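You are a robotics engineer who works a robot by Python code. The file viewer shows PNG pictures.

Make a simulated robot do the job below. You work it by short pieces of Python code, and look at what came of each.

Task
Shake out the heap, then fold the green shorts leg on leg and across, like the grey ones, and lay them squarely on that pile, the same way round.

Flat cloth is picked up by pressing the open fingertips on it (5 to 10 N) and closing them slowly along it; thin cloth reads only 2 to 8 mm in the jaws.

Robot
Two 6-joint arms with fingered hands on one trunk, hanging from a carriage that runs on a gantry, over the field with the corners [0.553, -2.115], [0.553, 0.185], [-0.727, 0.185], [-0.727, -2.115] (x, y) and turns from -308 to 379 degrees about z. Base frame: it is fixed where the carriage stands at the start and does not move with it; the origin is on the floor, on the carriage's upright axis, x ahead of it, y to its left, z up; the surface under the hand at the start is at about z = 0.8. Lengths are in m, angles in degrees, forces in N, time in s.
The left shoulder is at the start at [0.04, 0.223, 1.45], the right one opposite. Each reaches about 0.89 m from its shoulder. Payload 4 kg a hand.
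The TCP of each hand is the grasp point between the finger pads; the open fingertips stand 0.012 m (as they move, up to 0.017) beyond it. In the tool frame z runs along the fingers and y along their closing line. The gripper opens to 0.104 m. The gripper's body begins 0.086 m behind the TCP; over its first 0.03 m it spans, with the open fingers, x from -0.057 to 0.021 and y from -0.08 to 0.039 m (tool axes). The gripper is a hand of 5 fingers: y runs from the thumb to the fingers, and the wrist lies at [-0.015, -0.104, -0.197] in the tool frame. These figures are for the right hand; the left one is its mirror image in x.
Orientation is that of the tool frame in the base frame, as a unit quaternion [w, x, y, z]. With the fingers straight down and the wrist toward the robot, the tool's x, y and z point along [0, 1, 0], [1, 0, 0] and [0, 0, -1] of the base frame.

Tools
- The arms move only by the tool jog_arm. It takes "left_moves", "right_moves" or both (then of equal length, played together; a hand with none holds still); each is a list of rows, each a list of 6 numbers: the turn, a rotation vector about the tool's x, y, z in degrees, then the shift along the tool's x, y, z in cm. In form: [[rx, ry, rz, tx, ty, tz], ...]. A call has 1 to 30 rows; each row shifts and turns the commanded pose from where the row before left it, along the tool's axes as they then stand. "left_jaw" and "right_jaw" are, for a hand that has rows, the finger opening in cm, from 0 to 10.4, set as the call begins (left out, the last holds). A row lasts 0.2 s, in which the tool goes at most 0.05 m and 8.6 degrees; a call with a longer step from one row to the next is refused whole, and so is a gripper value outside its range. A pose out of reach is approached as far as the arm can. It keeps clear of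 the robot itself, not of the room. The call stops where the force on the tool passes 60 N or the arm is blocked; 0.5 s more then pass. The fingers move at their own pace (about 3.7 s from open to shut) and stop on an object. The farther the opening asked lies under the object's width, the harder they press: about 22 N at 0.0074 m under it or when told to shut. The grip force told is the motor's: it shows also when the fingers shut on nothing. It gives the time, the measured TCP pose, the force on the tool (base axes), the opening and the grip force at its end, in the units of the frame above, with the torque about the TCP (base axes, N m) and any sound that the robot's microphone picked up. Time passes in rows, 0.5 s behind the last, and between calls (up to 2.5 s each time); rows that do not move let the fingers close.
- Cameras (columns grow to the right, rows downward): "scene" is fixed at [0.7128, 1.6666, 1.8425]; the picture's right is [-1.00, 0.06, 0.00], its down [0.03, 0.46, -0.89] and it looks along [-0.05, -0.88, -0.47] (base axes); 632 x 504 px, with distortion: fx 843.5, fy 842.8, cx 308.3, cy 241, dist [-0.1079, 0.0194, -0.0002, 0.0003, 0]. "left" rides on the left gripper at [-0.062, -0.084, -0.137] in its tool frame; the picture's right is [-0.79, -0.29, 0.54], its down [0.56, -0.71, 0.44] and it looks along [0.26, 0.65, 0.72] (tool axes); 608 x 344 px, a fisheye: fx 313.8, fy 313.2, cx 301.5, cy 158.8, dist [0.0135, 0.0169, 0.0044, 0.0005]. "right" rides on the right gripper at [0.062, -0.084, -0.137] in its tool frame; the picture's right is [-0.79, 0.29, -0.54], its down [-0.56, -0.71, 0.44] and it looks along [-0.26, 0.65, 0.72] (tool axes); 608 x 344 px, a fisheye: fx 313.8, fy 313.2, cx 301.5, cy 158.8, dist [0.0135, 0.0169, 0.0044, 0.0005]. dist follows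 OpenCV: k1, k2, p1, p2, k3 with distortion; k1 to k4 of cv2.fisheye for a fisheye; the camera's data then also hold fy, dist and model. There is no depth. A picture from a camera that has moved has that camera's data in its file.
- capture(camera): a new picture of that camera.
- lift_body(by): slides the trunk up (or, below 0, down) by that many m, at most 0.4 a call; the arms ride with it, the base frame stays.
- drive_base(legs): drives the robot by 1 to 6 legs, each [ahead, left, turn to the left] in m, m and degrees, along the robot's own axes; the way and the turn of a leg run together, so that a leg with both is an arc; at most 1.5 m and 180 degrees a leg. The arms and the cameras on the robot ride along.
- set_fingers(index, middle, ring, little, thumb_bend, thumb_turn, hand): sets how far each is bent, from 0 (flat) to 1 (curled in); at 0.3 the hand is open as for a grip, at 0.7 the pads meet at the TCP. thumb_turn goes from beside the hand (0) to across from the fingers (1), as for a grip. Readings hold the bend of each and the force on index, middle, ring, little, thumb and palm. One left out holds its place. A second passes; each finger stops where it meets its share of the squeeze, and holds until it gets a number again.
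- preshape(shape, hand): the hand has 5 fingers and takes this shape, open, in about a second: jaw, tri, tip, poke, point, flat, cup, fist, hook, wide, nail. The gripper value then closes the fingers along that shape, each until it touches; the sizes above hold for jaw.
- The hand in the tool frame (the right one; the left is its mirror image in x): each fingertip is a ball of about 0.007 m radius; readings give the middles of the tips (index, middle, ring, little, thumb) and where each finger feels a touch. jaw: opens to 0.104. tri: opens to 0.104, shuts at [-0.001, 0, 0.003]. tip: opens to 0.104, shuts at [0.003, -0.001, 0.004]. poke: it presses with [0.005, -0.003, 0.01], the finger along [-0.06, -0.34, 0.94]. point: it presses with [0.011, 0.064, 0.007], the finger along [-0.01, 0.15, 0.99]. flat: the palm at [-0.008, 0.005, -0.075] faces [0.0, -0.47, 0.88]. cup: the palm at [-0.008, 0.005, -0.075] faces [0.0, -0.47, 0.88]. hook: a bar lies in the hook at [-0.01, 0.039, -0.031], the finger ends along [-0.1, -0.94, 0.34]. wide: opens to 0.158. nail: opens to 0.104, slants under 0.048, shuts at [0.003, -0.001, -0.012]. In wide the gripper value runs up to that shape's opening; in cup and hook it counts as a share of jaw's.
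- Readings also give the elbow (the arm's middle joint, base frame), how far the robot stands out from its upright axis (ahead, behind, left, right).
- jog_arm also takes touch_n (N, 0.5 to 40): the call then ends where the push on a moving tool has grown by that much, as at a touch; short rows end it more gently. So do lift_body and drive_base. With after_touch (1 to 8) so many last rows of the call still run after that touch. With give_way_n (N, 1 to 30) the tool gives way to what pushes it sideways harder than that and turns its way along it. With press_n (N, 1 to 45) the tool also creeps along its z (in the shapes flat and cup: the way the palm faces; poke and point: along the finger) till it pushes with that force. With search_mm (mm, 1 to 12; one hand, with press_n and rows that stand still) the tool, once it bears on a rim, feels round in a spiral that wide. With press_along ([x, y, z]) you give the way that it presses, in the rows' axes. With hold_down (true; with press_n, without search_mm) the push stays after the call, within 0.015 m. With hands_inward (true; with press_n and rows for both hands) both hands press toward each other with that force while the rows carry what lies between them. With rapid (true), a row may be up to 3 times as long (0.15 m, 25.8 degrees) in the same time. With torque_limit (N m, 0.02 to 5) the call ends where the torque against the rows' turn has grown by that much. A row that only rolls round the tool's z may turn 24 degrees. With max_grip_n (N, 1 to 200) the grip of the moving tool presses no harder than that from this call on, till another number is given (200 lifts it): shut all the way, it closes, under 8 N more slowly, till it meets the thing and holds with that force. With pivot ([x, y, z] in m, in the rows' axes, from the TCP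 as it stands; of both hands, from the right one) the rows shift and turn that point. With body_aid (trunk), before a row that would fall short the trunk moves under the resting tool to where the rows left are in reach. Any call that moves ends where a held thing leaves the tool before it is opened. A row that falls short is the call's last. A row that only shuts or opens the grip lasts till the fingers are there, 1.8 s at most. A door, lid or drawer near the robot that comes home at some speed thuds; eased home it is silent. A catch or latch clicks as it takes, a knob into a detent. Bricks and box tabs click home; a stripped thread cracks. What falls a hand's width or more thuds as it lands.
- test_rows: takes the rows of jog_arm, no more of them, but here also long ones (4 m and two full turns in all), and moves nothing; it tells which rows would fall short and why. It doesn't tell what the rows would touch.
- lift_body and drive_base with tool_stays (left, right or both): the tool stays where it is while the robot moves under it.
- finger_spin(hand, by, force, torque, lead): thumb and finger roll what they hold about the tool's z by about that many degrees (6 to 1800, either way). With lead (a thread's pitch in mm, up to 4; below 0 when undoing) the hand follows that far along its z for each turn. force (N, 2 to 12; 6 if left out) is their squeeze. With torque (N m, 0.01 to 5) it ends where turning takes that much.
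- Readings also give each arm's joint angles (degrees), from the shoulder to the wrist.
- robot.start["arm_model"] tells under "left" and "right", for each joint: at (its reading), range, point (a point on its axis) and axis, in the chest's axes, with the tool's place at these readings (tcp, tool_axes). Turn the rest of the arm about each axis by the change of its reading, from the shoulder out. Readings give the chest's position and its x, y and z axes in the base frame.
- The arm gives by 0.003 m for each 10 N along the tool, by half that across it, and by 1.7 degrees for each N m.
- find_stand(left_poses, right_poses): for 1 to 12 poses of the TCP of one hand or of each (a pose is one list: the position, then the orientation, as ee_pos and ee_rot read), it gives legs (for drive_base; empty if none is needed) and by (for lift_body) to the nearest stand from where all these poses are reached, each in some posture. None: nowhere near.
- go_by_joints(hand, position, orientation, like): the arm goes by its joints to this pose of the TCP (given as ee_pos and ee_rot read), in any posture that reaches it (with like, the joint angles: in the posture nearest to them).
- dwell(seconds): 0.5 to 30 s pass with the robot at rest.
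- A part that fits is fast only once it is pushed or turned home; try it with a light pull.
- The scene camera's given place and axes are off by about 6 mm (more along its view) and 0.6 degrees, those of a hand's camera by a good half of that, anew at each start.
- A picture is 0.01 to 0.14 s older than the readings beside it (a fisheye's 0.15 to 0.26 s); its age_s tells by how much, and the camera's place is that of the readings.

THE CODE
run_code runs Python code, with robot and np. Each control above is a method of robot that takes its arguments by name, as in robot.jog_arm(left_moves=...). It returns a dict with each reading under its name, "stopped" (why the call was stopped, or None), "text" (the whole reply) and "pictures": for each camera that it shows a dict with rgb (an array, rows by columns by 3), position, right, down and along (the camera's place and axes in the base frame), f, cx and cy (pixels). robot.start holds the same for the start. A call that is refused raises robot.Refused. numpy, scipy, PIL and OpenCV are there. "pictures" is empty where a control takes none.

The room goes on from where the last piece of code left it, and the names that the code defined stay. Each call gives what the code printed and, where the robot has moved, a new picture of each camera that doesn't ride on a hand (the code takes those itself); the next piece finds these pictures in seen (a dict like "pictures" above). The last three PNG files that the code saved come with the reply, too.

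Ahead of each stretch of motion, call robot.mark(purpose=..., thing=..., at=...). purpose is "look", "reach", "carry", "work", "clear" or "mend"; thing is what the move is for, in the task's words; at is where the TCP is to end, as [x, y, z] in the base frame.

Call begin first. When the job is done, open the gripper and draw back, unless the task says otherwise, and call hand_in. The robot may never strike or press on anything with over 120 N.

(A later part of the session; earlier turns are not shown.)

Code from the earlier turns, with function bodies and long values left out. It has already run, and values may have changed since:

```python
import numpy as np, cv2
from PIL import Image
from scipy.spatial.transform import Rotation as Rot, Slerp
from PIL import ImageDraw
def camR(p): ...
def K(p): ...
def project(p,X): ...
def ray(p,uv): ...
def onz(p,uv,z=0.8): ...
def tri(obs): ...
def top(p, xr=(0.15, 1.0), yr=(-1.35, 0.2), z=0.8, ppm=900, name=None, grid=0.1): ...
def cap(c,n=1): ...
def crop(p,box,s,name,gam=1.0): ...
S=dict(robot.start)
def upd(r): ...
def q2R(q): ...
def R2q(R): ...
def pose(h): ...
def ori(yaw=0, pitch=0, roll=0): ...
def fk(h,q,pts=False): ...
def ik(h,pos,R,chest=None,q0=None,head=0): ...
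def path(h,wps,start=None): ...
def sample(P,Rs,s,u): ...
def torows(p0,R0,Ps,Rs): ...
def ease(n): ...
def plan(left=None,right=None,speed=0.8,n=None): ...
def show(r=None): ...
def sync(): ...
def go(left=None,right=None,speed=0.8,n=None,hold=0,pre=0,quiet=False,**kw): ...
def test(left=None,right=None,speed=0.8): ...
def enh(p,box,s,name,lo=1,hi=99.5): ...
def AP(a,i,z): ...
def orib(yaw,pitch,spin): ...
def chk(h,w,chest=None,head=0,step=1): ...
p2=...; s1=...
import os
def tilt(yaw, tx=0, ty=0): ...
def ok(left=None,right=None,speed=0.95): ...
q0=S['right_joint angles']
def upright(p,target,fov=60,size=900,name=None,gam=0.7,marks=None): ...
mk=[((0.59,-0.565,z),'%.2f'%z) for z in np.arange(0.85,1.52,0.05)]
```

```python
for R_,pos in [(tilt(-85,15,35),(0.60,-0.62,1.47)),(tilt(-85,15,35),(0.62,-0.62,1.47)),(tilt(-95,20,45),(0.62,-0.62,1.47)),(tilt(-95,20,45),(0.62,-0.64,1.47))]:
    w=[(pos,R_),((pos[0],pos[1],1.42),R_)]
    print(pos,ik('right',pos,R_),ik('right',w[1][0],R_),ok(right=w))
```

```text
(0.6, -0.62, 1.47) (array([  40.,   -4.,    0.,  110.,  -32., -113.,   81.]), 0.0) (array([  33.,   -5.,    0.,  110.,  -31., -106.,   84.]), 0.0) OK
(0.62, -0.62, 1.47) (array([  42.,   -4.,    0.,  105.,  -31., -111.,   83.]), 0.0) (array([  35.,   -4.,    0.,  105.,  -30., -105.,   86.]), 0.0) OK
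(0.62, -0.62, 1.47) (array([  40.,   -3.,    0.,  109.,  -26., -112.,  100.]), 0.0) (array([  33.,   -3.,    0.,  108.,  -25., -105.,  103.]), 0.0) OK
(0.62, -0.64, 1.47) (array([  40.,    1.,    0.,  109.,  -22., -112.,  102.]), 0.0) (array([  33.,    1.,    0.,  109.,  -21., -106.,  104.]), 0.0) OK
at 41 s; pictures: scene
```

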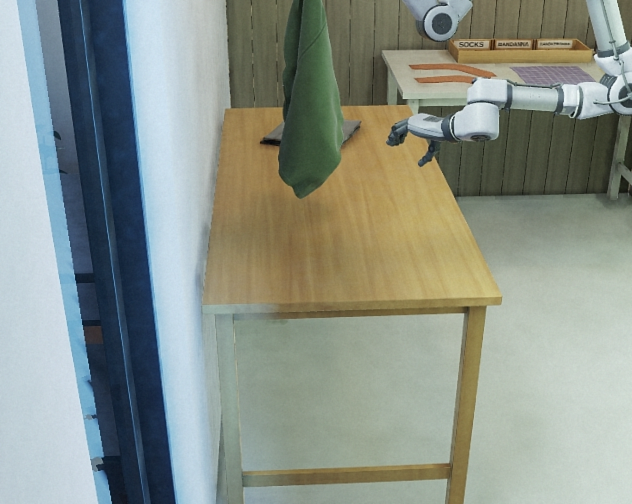

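```python
Rr=tilt(-95,20,45)
w=[((0.62,-0.60,1.47),Rr)]
print(ok(right=w))
robot.mark(purpose='work',thing='green shorts, turn the second waistband corner toward the left hand',at=[0.62,-0.60,1.47])
go(right=w,speed=0.7,hold=3)
s1=cap('scene'); p2=cap('left'); p1=cap('right')
mk=[((0.62,-0.60,z),'%.2f'%z) for z in np.arange(0.85,1.52,0.1)]
upright(p2,(0.62,-0.60,1.05),45,900,'a.png',marks=mk)
upright(s1,(0.62,-0.60,1.1),16,900,'b.png',marks=mk)
crop(p1,(0,0,608,344),2,'c.png',0.7)
```

```text
OK
21 rows
t 48.2 stopped None base [0.0262, -0.3009, -0.3] chest [0.0266, -0.3013, 1.6193]
  left [ 0.3804 -0.1591  1.1197] yaw,pitch,roll [-44.9  30.1   0.3] F [-0.7, 0.0, -0.1] open 0.0605 grip 0.0 [0.1, 0.1, 0.0, 0.0, 0.1, 0.0] q [-26.9, 7.6, 0.0, 120.4, 61.1, -47.4, -62.2]
  right [ 0.6196 -0.5996  1.4702] yaw,pitch,roll [-114.4  -30.7   39.4] F [0.9, 0.9, -2.9] open 0.0 grip 21.9 [0.0, 0.0, 0.0, 0.0, 0.1, 0.0] q [40.0, -7.9, 0.0, 107.7, -30.9, -110.4, 98.8]
at 49 s; pictures: scene, a.png, b.png, c.png
```

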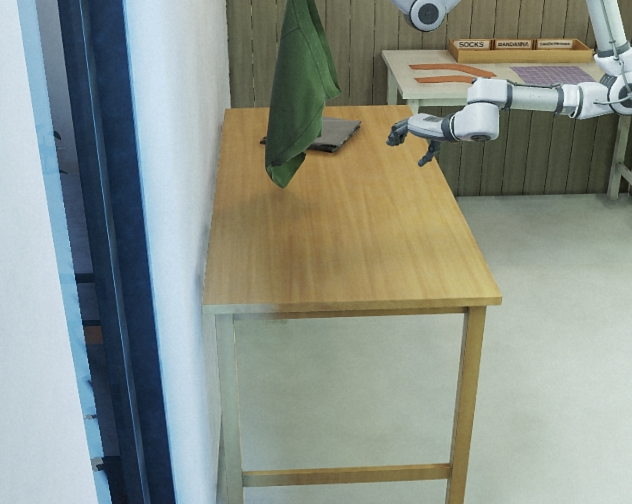

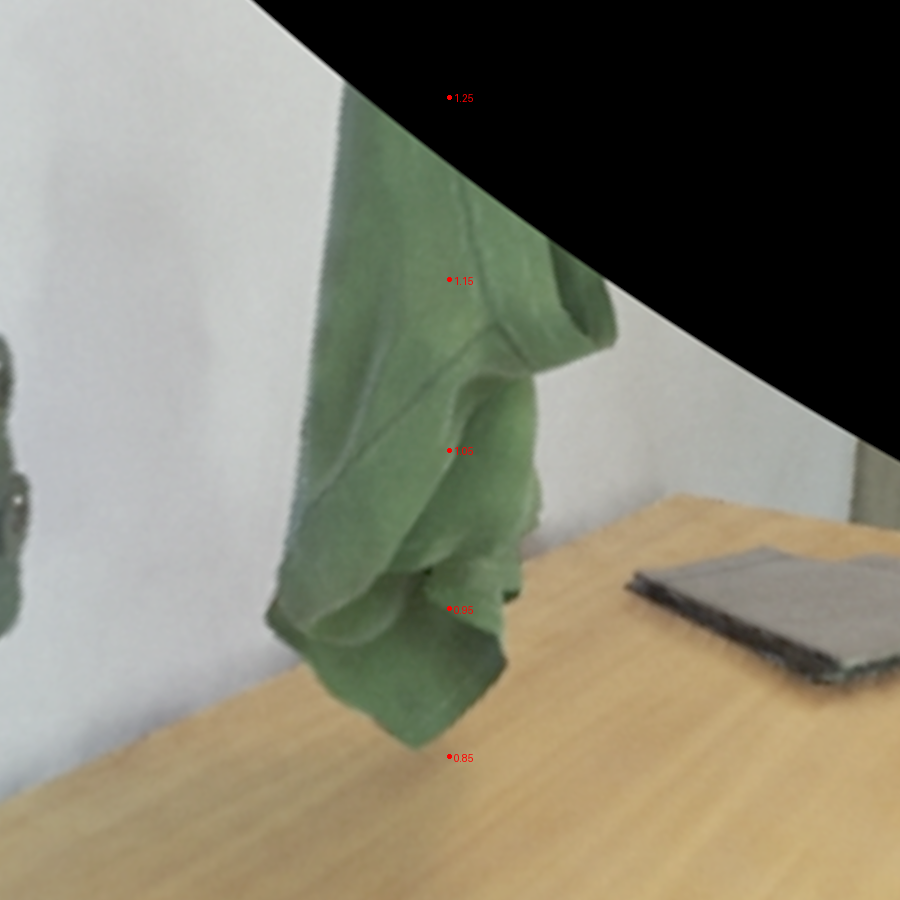

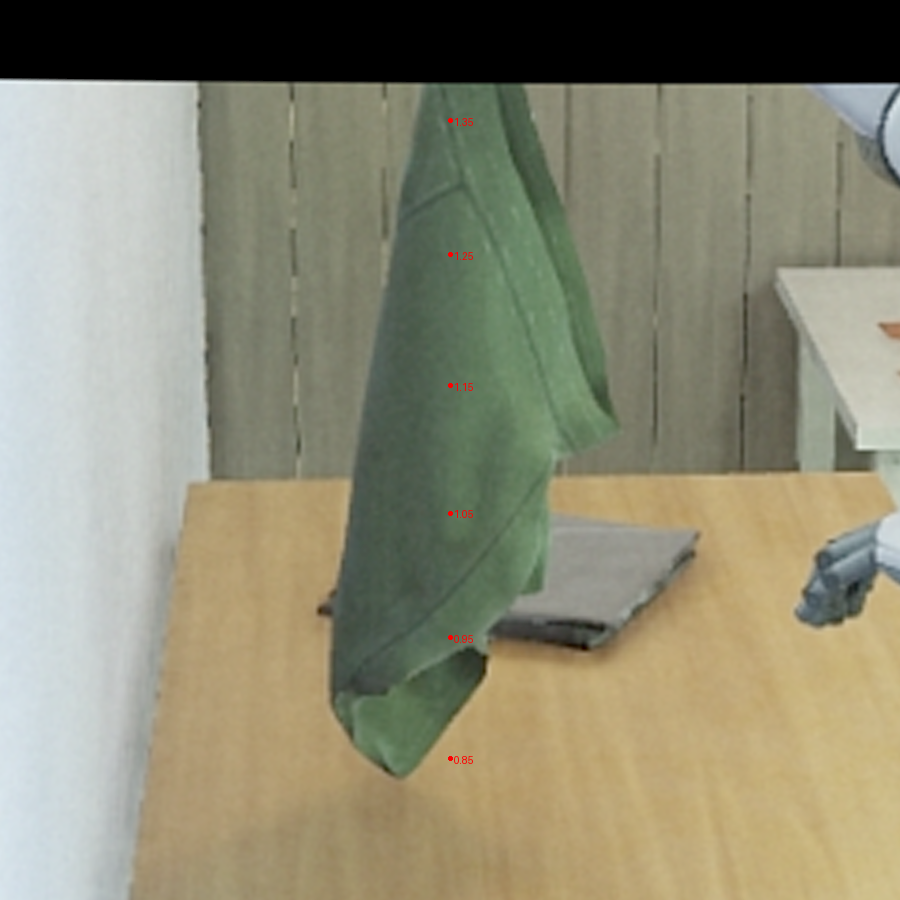

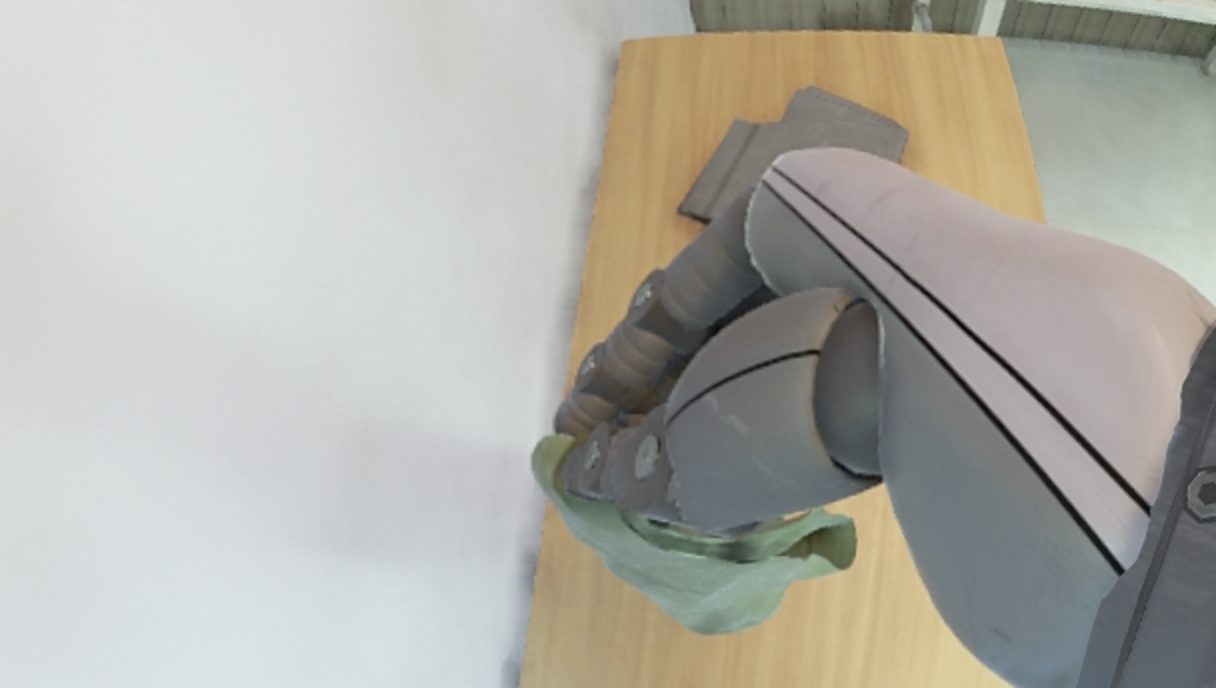

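```python
pp1=cap('right',12); pp2=cap('left',12); sp=cap('scene',6)
top(pp1,(0.28,0.80),(-1.40,-0.88),z=0.83,ppm=1900,name='a.png',grid=0.05)
top(pp2,(0.28,0.80),(-1.40,-0.88),z=0.83,ppm=1900,name='b.png',grid=0.05)
crop(pp1,(325,30,470,125),8,'c.png',1.0)
```

```text
at 53 s; pictures: a.png, b.png, c.png
```

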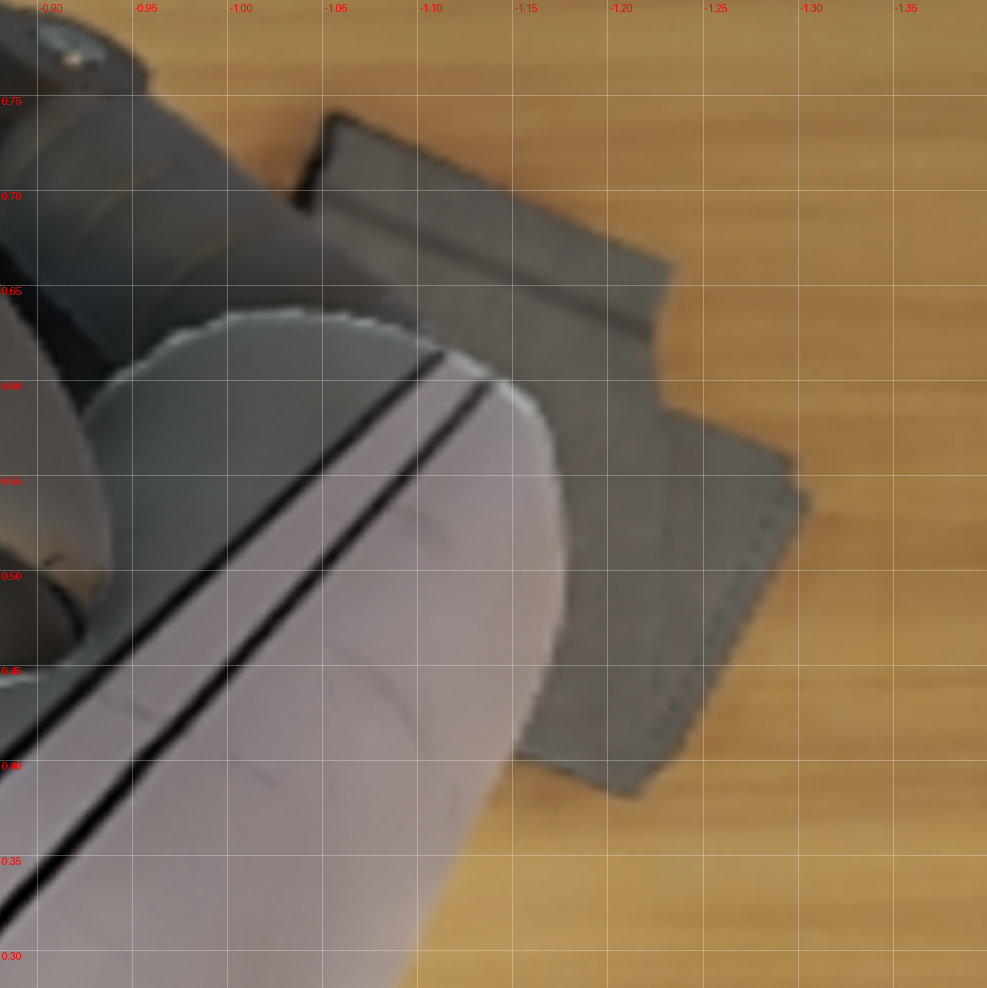

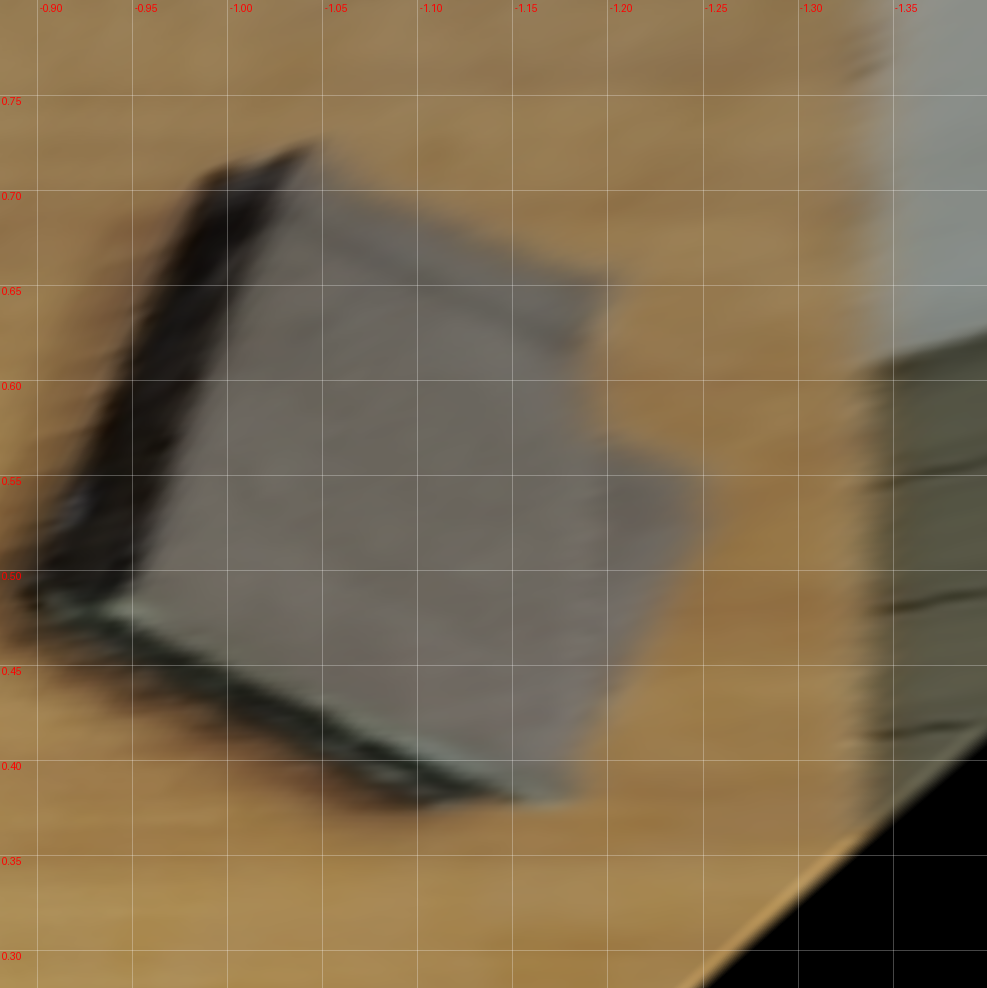

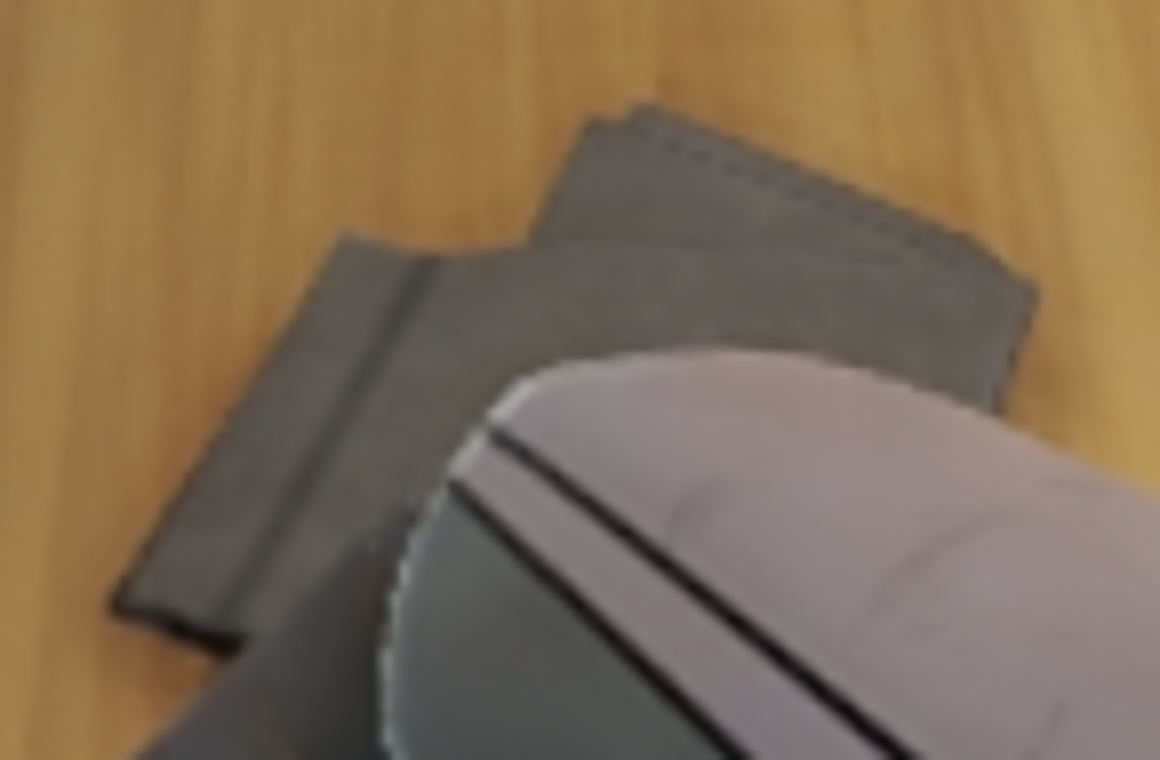

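```python
robot.mark(purpose='work',thing='green shorts, trail them onto the table with the second corner on top',at=[0.53,-0.76,0.90])
r=upd(robot.drive_base(legs=[[0.0,0.20,0]])); sync(); show(r)
r=upd(robot.lift_body(by=-0.17)); sync(); show(r)
s1=cap('scene'); p2=cap('left')
c=pose('right')[0]
mk=[((c[0],c[1],z),'%.2f'%z) for z in np.arange(0.8,1.32,0.1)]
upright(p2,(c[0],c[1],0.95),45,800,'a.png',marks=mk)
upright(s1,(c[0],c[1],1.05),16,800,'b.png',marks=mk)
```

```text
t 55.2 stopped None base [0.0312, -0.1083, -0.4] chest [0.0282, -0.1058, 1.6193]
  left [0.3826 0.0351 1.1197] yaw,pitch,roll [-45.1  30.1   0.4] F [-0.7, 0.0, 0.0] open 0.0605 grip 0.0 [0.0, 0.0, 0.1, 0.1, 0.1, 0.0] q [-26.9, 7.6, 0.0, 120.4, 61.1, -47.4, -62.2]
  right [ 0.6201 -0.4062  1.4702] yaw,pitch,roll [-114.7  -30.8   39.3] F [0.9, 0.9, -3.1] open 0.0 grip 22.2 [0.0, 0.0, 0.0, 0.0, 0.0, 0.0] q [40.0, -7.9, 0.0, 107.7, -30.9, -110.4, 98.8]
t 57.9 stopped None base [0.029, -0.1049, -0.6] chest [0.0282, -0.1052, 1.4491]
  left [0.3821 0.0361 0.9504] yaw,pitch,roll [-45.1  30.1   0.4] F [-0.6, 0.1, -0.2] open 0.0605 grip 0.1 [0.0, 0.0, 0.0, 0.0, 0.1, 0.0] q [-27.0, 7.7, 0.0, 120.6, 61.1, -47.3, -62.0]
  right [ 0.6202 -0.4058  1.3008] yaw,pitch,roll [-114.7  -30.8   39.3] F [0.8, 0.4, -2.9] open 0.0 grip 21.8 [0.0, 0.0, 0.0, 0.1, 0.0, 0.0] q [40.1, -7.9, 0.0, 107.7, -30.8, -110.5, 98.7]
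at 58 s; pictures: scene, a.png, b.png
```

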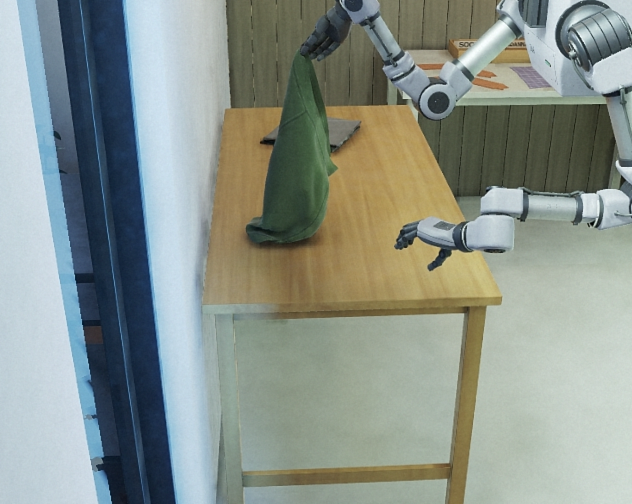

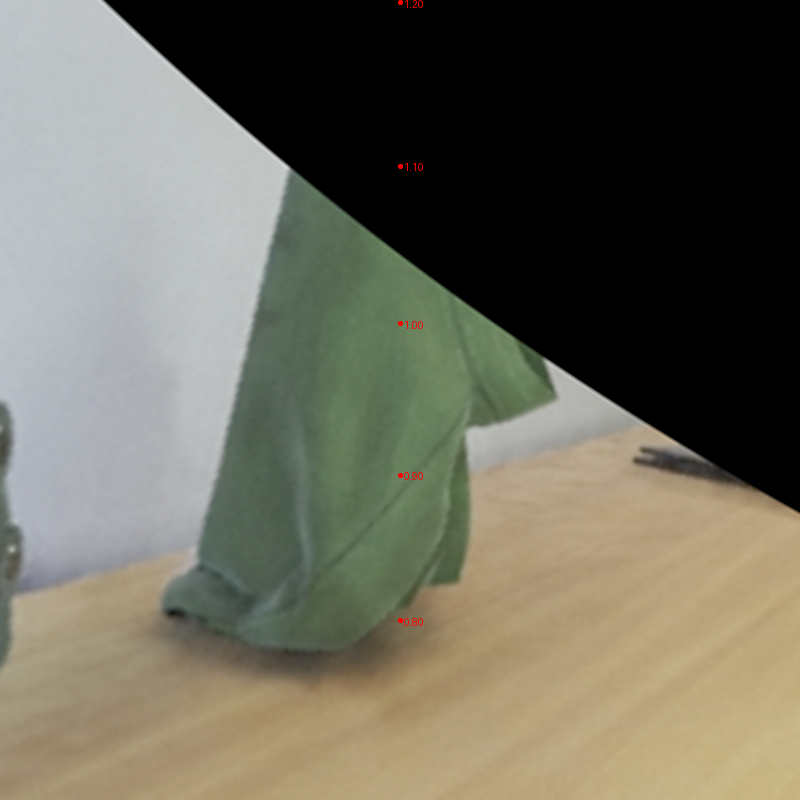

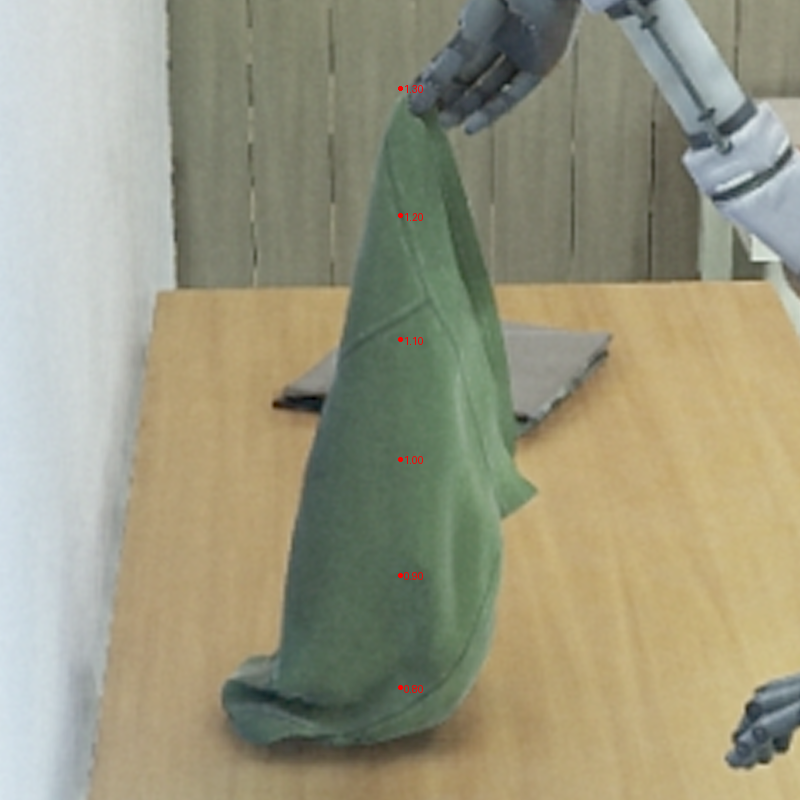

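```python
wr=[((0.62,-0.53,1.20),tilt(-90,15,42)),((0.615,-0.65,1.06),tilt(-70,8,36)),((0.61,-0.74,0.93),tilt(-42,0,28))]
wl=[((0.38,0.06,1.0),ori(-20,0))]
chk('right',wr,step=3); t=ok(wl,wr,0.65); print(t)
if t=='OK':
    go(left=wl,right=wr,speed=0.65,left_jaw=4.5)
    s1=cap('scene',3); p2=cap('left',3); p1=cap('right',3)
    crop(s1,(220,100,420,280),6,'a.png',0.7); crop(p2,(0,0,608,344),2,'b.png',0.7); crop(p1,(0,0,608,344),2,'c.png',0.7)
```

```text
right 0 [ 0.62  -0.422  1.29 ] [  38.   -4.    0.  109.  -27. -110.   99.] 0.0
right 3 [ 0.62  -0.516  1.213] [ 27.  14.   0. 107. -11. -98. 103.] 0.0
right 6 [ 0.617 -0.606  1.116] [ 14.  26.   0.  95.  -5. -71.  98.] 0.0
right 9 [ 0.614 -0.679  1.021] [ 11.  30.   0.  74.  -6. -41.  85.] 0.0
right 12 [ 0.61  -0.733  0.942] [ 20.  30.   0.  45.   0. -12.  56.] 0.0
right 13 [ 0.61 -0.74  0.93] [23. 29.  0. 39.  8. -8. 44.] 0.0
left hand would fall short: row 11, 12, 13, 14, 15 (row 11: the arm would meet the robot's body; short by 0.003 m and 2.0 degrees; another posture of the arm reaches the
at 60 s; pictures: scene
```

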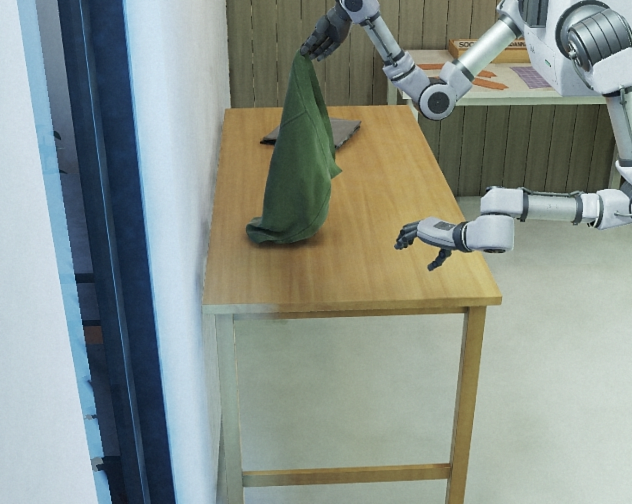

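```python
wl=[((0.42,0.10,0.98),ori(-25,0))]
print(ik('left',*wl[0])); t=ok(wl,wr,0.65); print(t)
if t=='OK':
    go(left=wl,right=wr,speed=0.65,left_jaw=4.5)
    s1=cap('scene',3); p2=cap('left',3); p1=cap('right',3)
    crop(s1,(220,100,420,280),6,'a.png',0.7); crop(p2,(0,0,608,344),2,'b.png',0.7); crop(p1,(0,0,608,344),2,'c.png',0.7)
```

```text
(array([-11.,  -6.,   0., 123.,  11., -79., -27.]), 0.0)
OK
17 rows
t 64.2 stopped None base [0.029, -0.1049, -0.6] chest [0.0283, -0.1052, 1.4491]
  left [0.4209 0.0992 0.9793] yaw,pitch,roll [-25.2   0.3   0.1] F [0.0, 0.2, 0.0] open 0.045 grip 0.1 [0.0, 0.0, 0.1, 0.0, 0.1, 0.0] q [-11.9, -5.0, 0.0, 123.5, 11.3, -78.0, -26.2]
  right [ 0.6103 -0.7404  0.9304] yaw,pitch,roll [-38.5  21.5  18.2] F [0.8, 0.3, -0.3] open 0.0 grip 22.5 [0.0, 0.0, 0.0, 0.0, 0.0, 0.1] q [23.7, 28.9, 0.0, 38.8, 10.2, -8.3, 40.7]
at 64 s; pictures: scene, a.png, b.png, c.png
```

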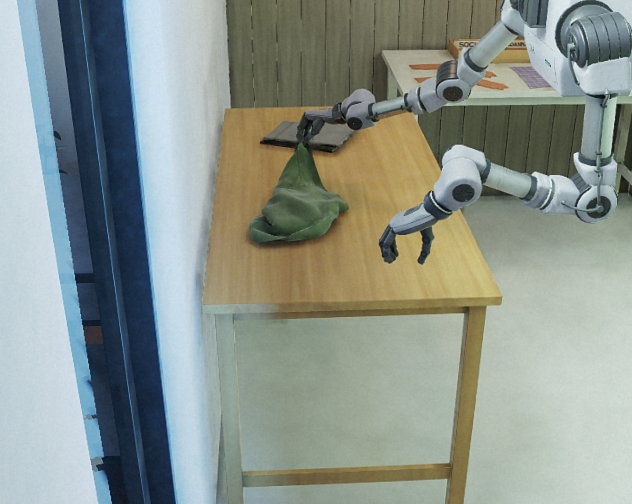

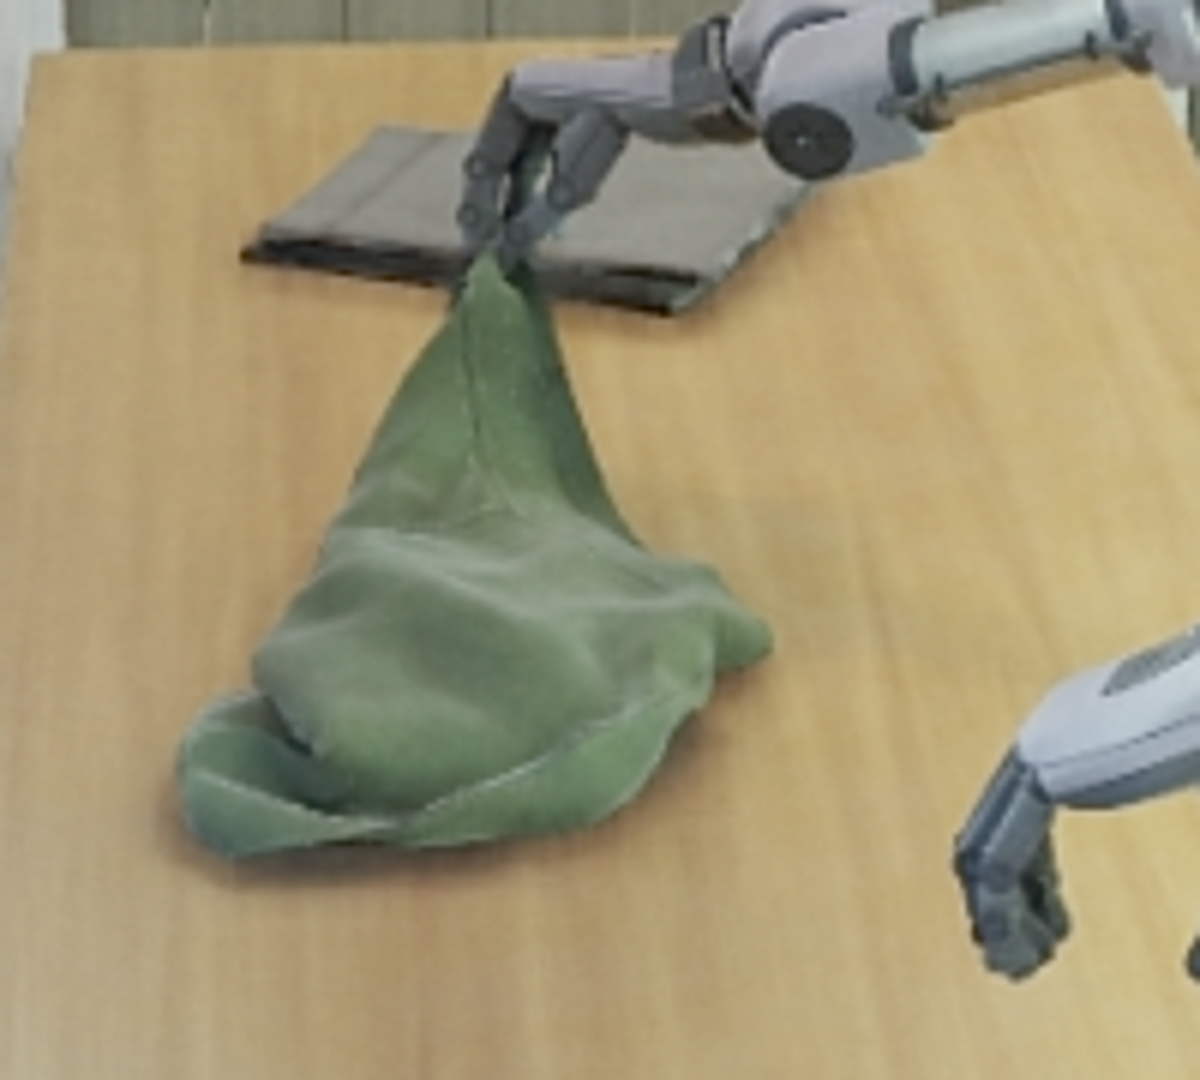

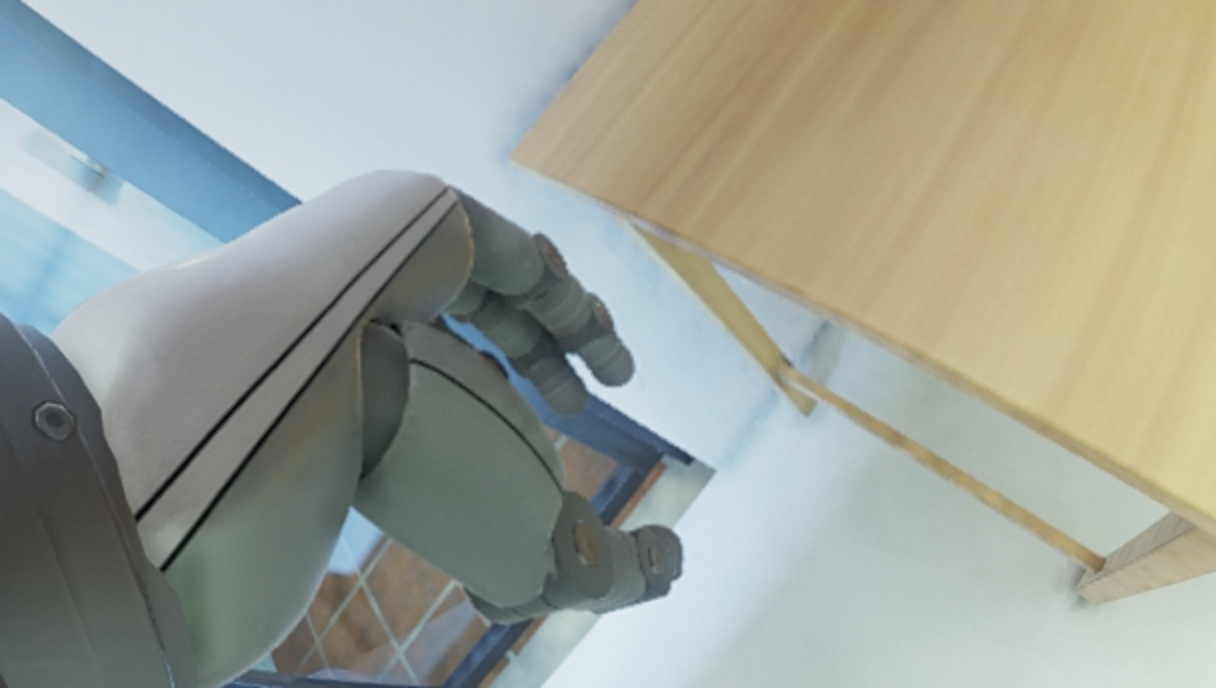

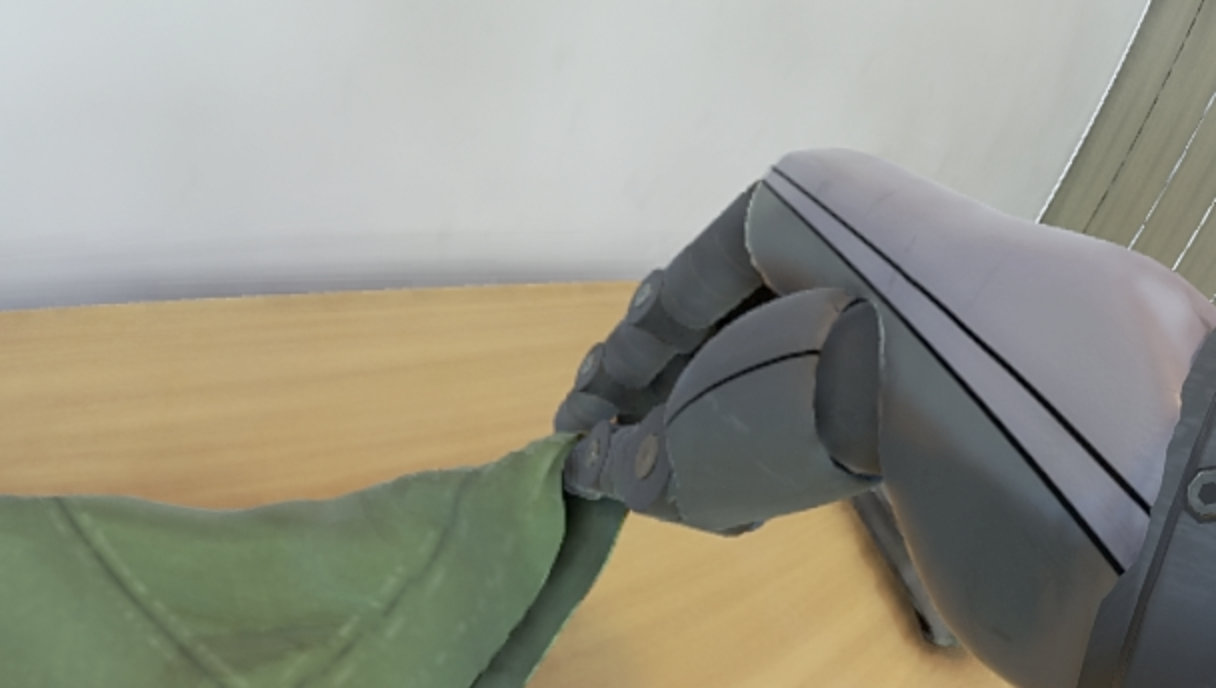

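```python
print(onz(s1,[(348,207)],0.815))
robot.mark(purpose='reach',thing='green shorts, second waistband corner',at=[0.51,-0.46,0.815])
r=upd(robot.drive_base(legs=[[0.0,-0.42,0]],tool_stays='right')); sync(); show(r); print(r['text'][-500:])
pl1=cap('left',8); s2=cap('scene',4)
crop(pl1,(280,0,608,260),4,'a.png',0.8)
top(pl1,(0.40,0.80),(-0.75,-0.25),z=0.815,ppm=2200,name='b.png',grid=0.05)
```

```text
[[ 0.47489794 -0.48715102  0.815     ]]
t 72.5 stopped None base [0.0261, -0.4892, 0.1] chest [0.026, -0.4871, 1.4491]
  left [ 0.4164 -0.2781  0.9794] yaw,pitch,roll [-24.6   0.3   0.1] F [0.2, 0.1, 0.0] open 0.045 grip 0.0 [0.0, 0.1, 0.0, 0.0, 0.0, 0.1] q [-11.9, -4.9, 0.0, 123.6, 11.4, -78.0, -26.1]
  right [ 0.6143 -0.7475  0.9295] yaw,pitch,roll [-37.9  21.4  18.3] F [0.7, 0.7, -0.4] open 0.0 grip 22.0 [0.1, 0.0, 0.0, 0.0, 0.0, 0.0] q [7.0, -6.7, 0.0, 69.7, -60.6, -31.8, 86.0]
073, 0.0048], [-0.01, 0.0068, 0.0058], [-0.0263, -0.0008, -0.0001], [-0.0432, 0.0003, -0.0133], [-0.0023, -0.0013, 0.0025]]
right_joint angles: [7.0, -6.7, 0.0, 69.7, -60.6, -31.8, 86.0]
right_elbow: [0.137, -0.67, 1.113]
trunk travel left (down, up): [-0.622, 0.178]
robot x, y, heading: [0.0261, -0.4892, 0.1]
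stands out: [0.61, 0.09, 0.31, 0.32]
chest position: [0.026, -0.4871, 1.4491]
chest axes: [[1.0, -0.0004, 0.0], [0.0004, 1.0, 0.0002], [0.0, -0.0002, 1.0]]
stops so far: 1
cut short: leg 1
at 73 s; pictures: scene, a.png, b.png
```

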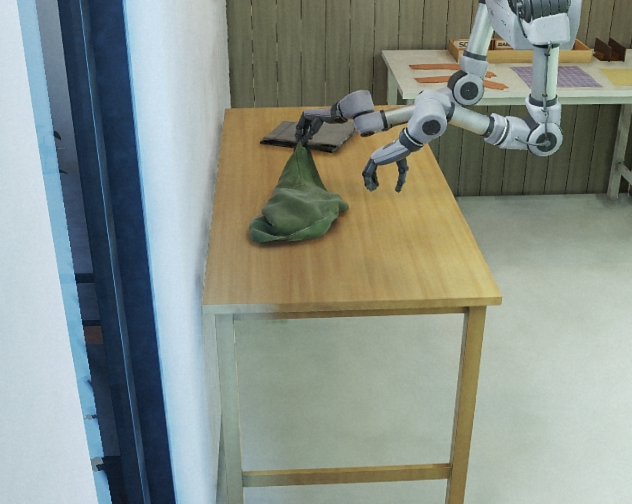

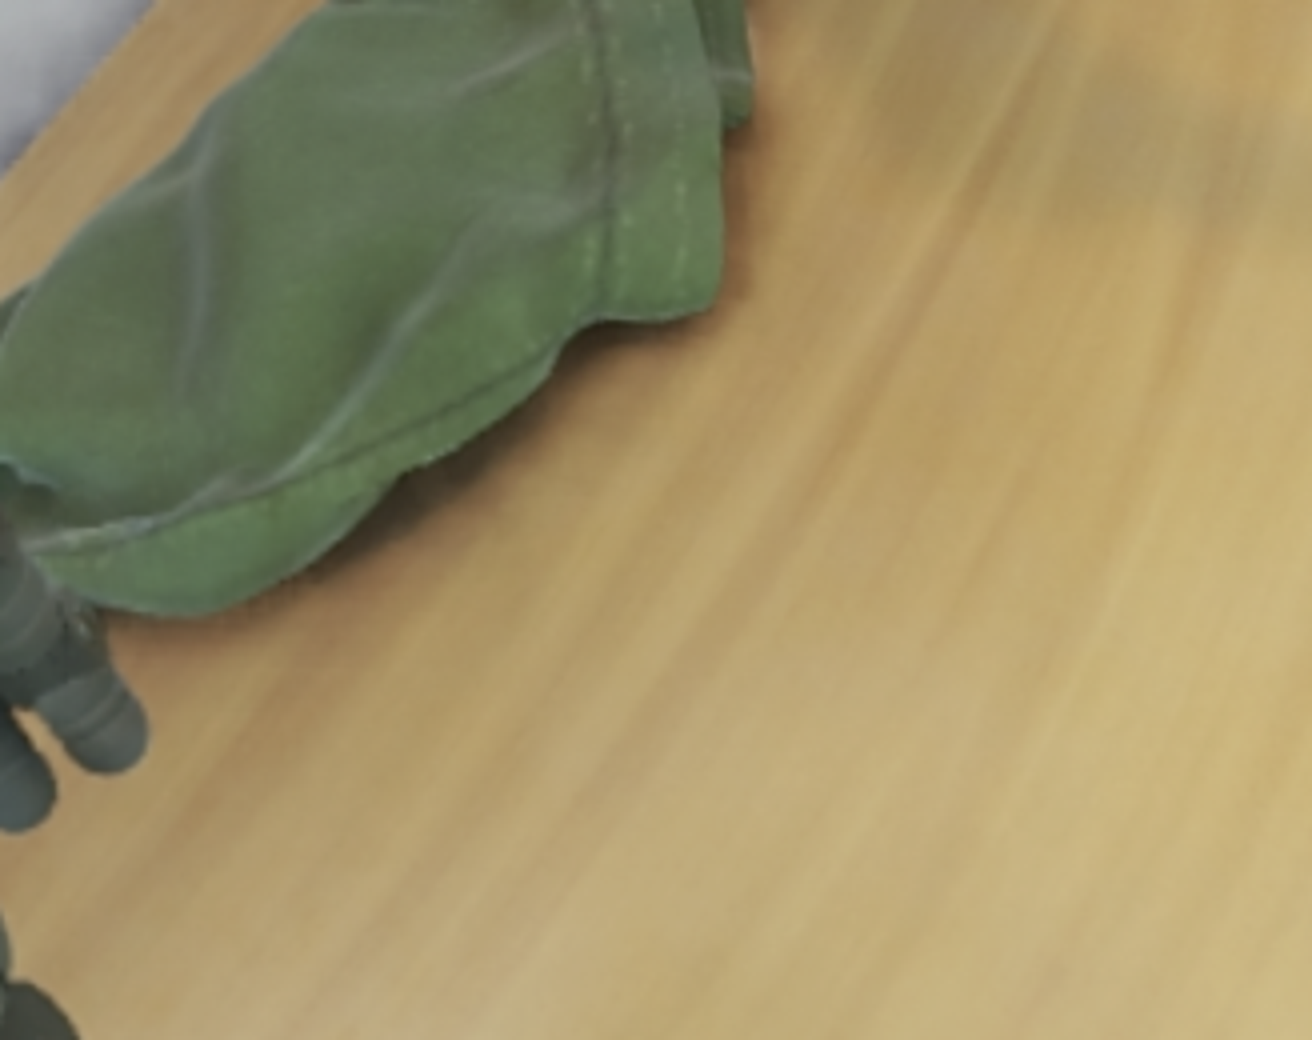

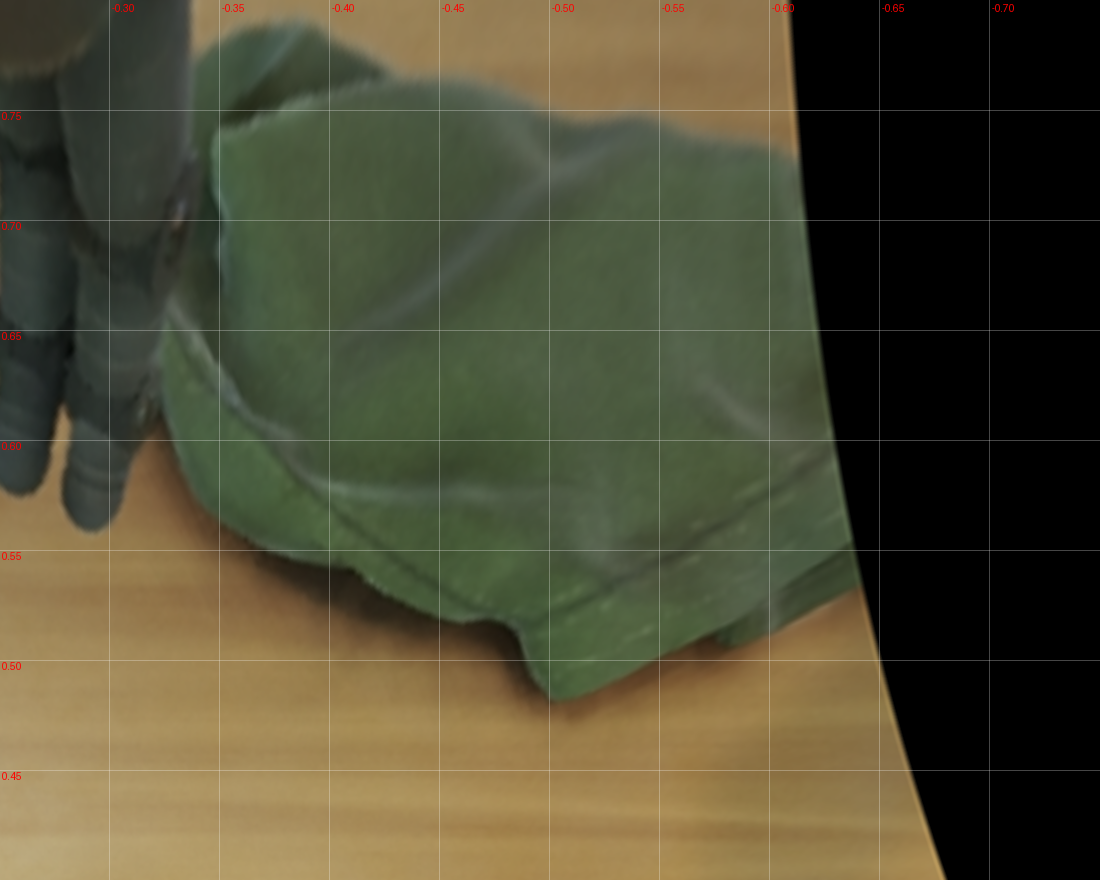

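```python
for yaw in (-20,-35,-50,-66,-80):
    w=[((0.50,-0.49,0.90),ori(yaw)),((0.509,-0.511,0.815),ori(yaw))]
    print(yaw,ik('left',*w[0]),ik('left',*w[1]),ok(left=w))
```

```text
-20 (array([  5., -23.,   0.,  83.,   3., -57., -27.]), 53.5) (array([ 11., -23.,   0.,  57.,  -4., -35., -21.]), 35.6) left hand would fall short: row 2, 3, 4, 5, 6, 7, 8, 9 (row 2: the arm would meet the robot's body; short by 0.04 m and 1.0 degrees; no clear posture reaches the last pos
-35 (array([  7., -23.,   0.,  83.,   7., -62., -41.]), 36.1) (array([ 12., -23.,   0.,  59.,   3., -41., -39.]), 19.1) left hand would fall short: row 2, 3, 4, 5, 6, 7, 8, 9 (row 2: the arm would meet the robot's body; short by 0.037 m and 1.0 degrees; no clear posture reaches the last po
-50 (array([  9., -23.,   0.,  82.,  10., -69., -53.]), 20.3) (array([ 14., -23.,   0.,  59.,   8., -48., -53.]), 3.6) left hand would fall short: row 2, 3, 4, 5, 6, 7, 8 (row 2: the arm would meet the robot's body; short by 0.035 m and 3.0 degrees; another posture of the arm reaches the 
-66 (array([ 12., -23.,   0.,  79.,  12., -76., -66.]), 5.8) (array([ 18., -21.,   0.,  54.,  15., -57., -69.]), 0.0) left hand would fall short: row 2, 3, 4, 5, 6 (row 2: the arm would meet the robot's body; short by 0.03 m and 4.0 degrees; another posture of the arm reaches the last po
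-80 (array([ 16., -22.,   0.,  75.,  15., -82., -76.]), 0.0) (array([ 24., -19.,   0.,  47.,  20., -62., -81.]), 0.0) left hand would fall short: row 2, 3, 4, 5 (row 2: the arm would meet the robot's body; short by 0.019 m and 3.0 degrees; another posture of the arm reaches the last pose
at 73 s; pictures: scene
```

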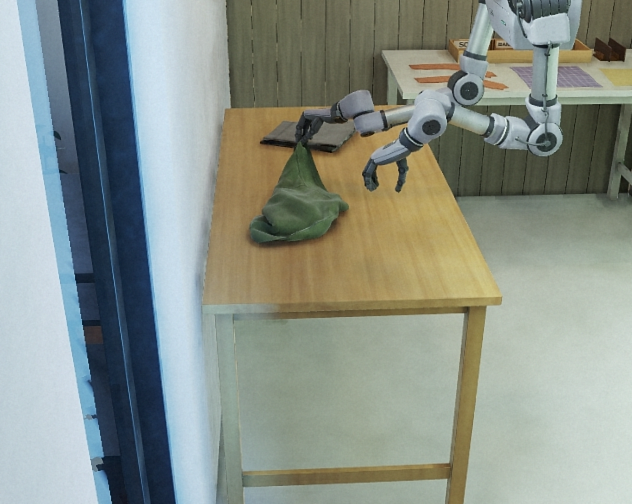

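```python
for w in ([((0.50,-0.35,0.93),ori(-58)),((0.505,-0.485,0.865),ori(-80))],
          [((0.51,-0.33,0.91),ori(-60)),((0.51,-0.42,0.875),ori(-76)),((0.508,-0.49,0.86),ori(-80))],
          [((0.51,-0.33,0.91),ori(-60,8)),((0.51,-0.42,0.88),ori(-76,12)),((0.508,-0.49,0.865),ori(-80,10))]):
    print(ok(left=w,speed=0.7)); 
    print(ok(left=w+[((0.509,-0.513,0.835),ori(-78)),((0.509,-0.513,0.812),ori(-78))],speed=0.7))
chk('left',w)
```

```text
left hand would fall short: row 8, 9, 10, 11 (row 8: the arm would meet the robot's body; short by 0.014 m and 2.0 degrees; another posture of the arm reaches the last po
left hand would fall short: row 8, 9, 10, 11, 12 (row 8: the arm would meet the robot's body; short by 0.016 m and 2.0 degrees; another posture of the arm reaches the las
left hand would fall short: row 10, 11, 12, 13 (row 10: the arm would meet the robot's body; short by 0.017 m and 2.0 degrees; another posture of the arm reaches the last
left hand would fall short: row 10, 11, 12, 13 (row 10: the arm would meet the robot's body; short by 0.036 m and 4.0 degrees; another posture of the arm reaches the last
left hand would fall short: row 12, 13 (row 12: the arm would meet the robot's body; short by 0.023 m and 1.0 degrees; another posture of the arm reaches the last pose; w
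left hand would fall short: row 11, 12, 13, 14 (row 11: the arm would meet the robot's body; short by 0.014 m and 1.0 degrees; another posture of the arm reaches the last
left 0 [ 0.43  -0.279  0.973] [-10.  -3.   0. 121.  15. -77. -28.] 0.0
left 1 [ 0.451 -0.282  0.963] [ -6.  -0.   0. 116.  21. -76. -32.] 0.0
left 2 [ 0.475 -0.289  0.949] [ -2.   1.   0. 109.  27. -75. -39.] 0.0
left 3 [ 0.493 -0.3    0.936] [  2.   2.   0. 103.  32. -75. -46.] 0.0
left 4 [ 0.505 -0.314  0.923] [  5.   2.   0.  97.  36. -75. -54.] 0.0
left 5 [ 0.51  -0.329  0.911] [  8.   1.   0.  91.  40. -76. -61.] 0.0
left 6 [ 0.51  -0.358  0.897] [ 10.  -1.   0.  86.  42. -77. -69.] 0.0
left 7 [ 0.51  -0.402  0.885] [ 13.  -5.   0.  79.  41. -78. -76.] 0.0
left 8 [ 0.51  -0.441  0.875] [ 15. -10.   0.  73.  38. -78. -80.] 0.0
left 9 [ 0.509 -0.472  0.868] [ 17. -13.   0.  69.  34. -76. -82.] 0.0
left 10 [ 0.508 -0.49   0.865] [ 18. -15.   0.  67.  32. -75. -83.] 0.0
at 73 s; pictures: scene
```

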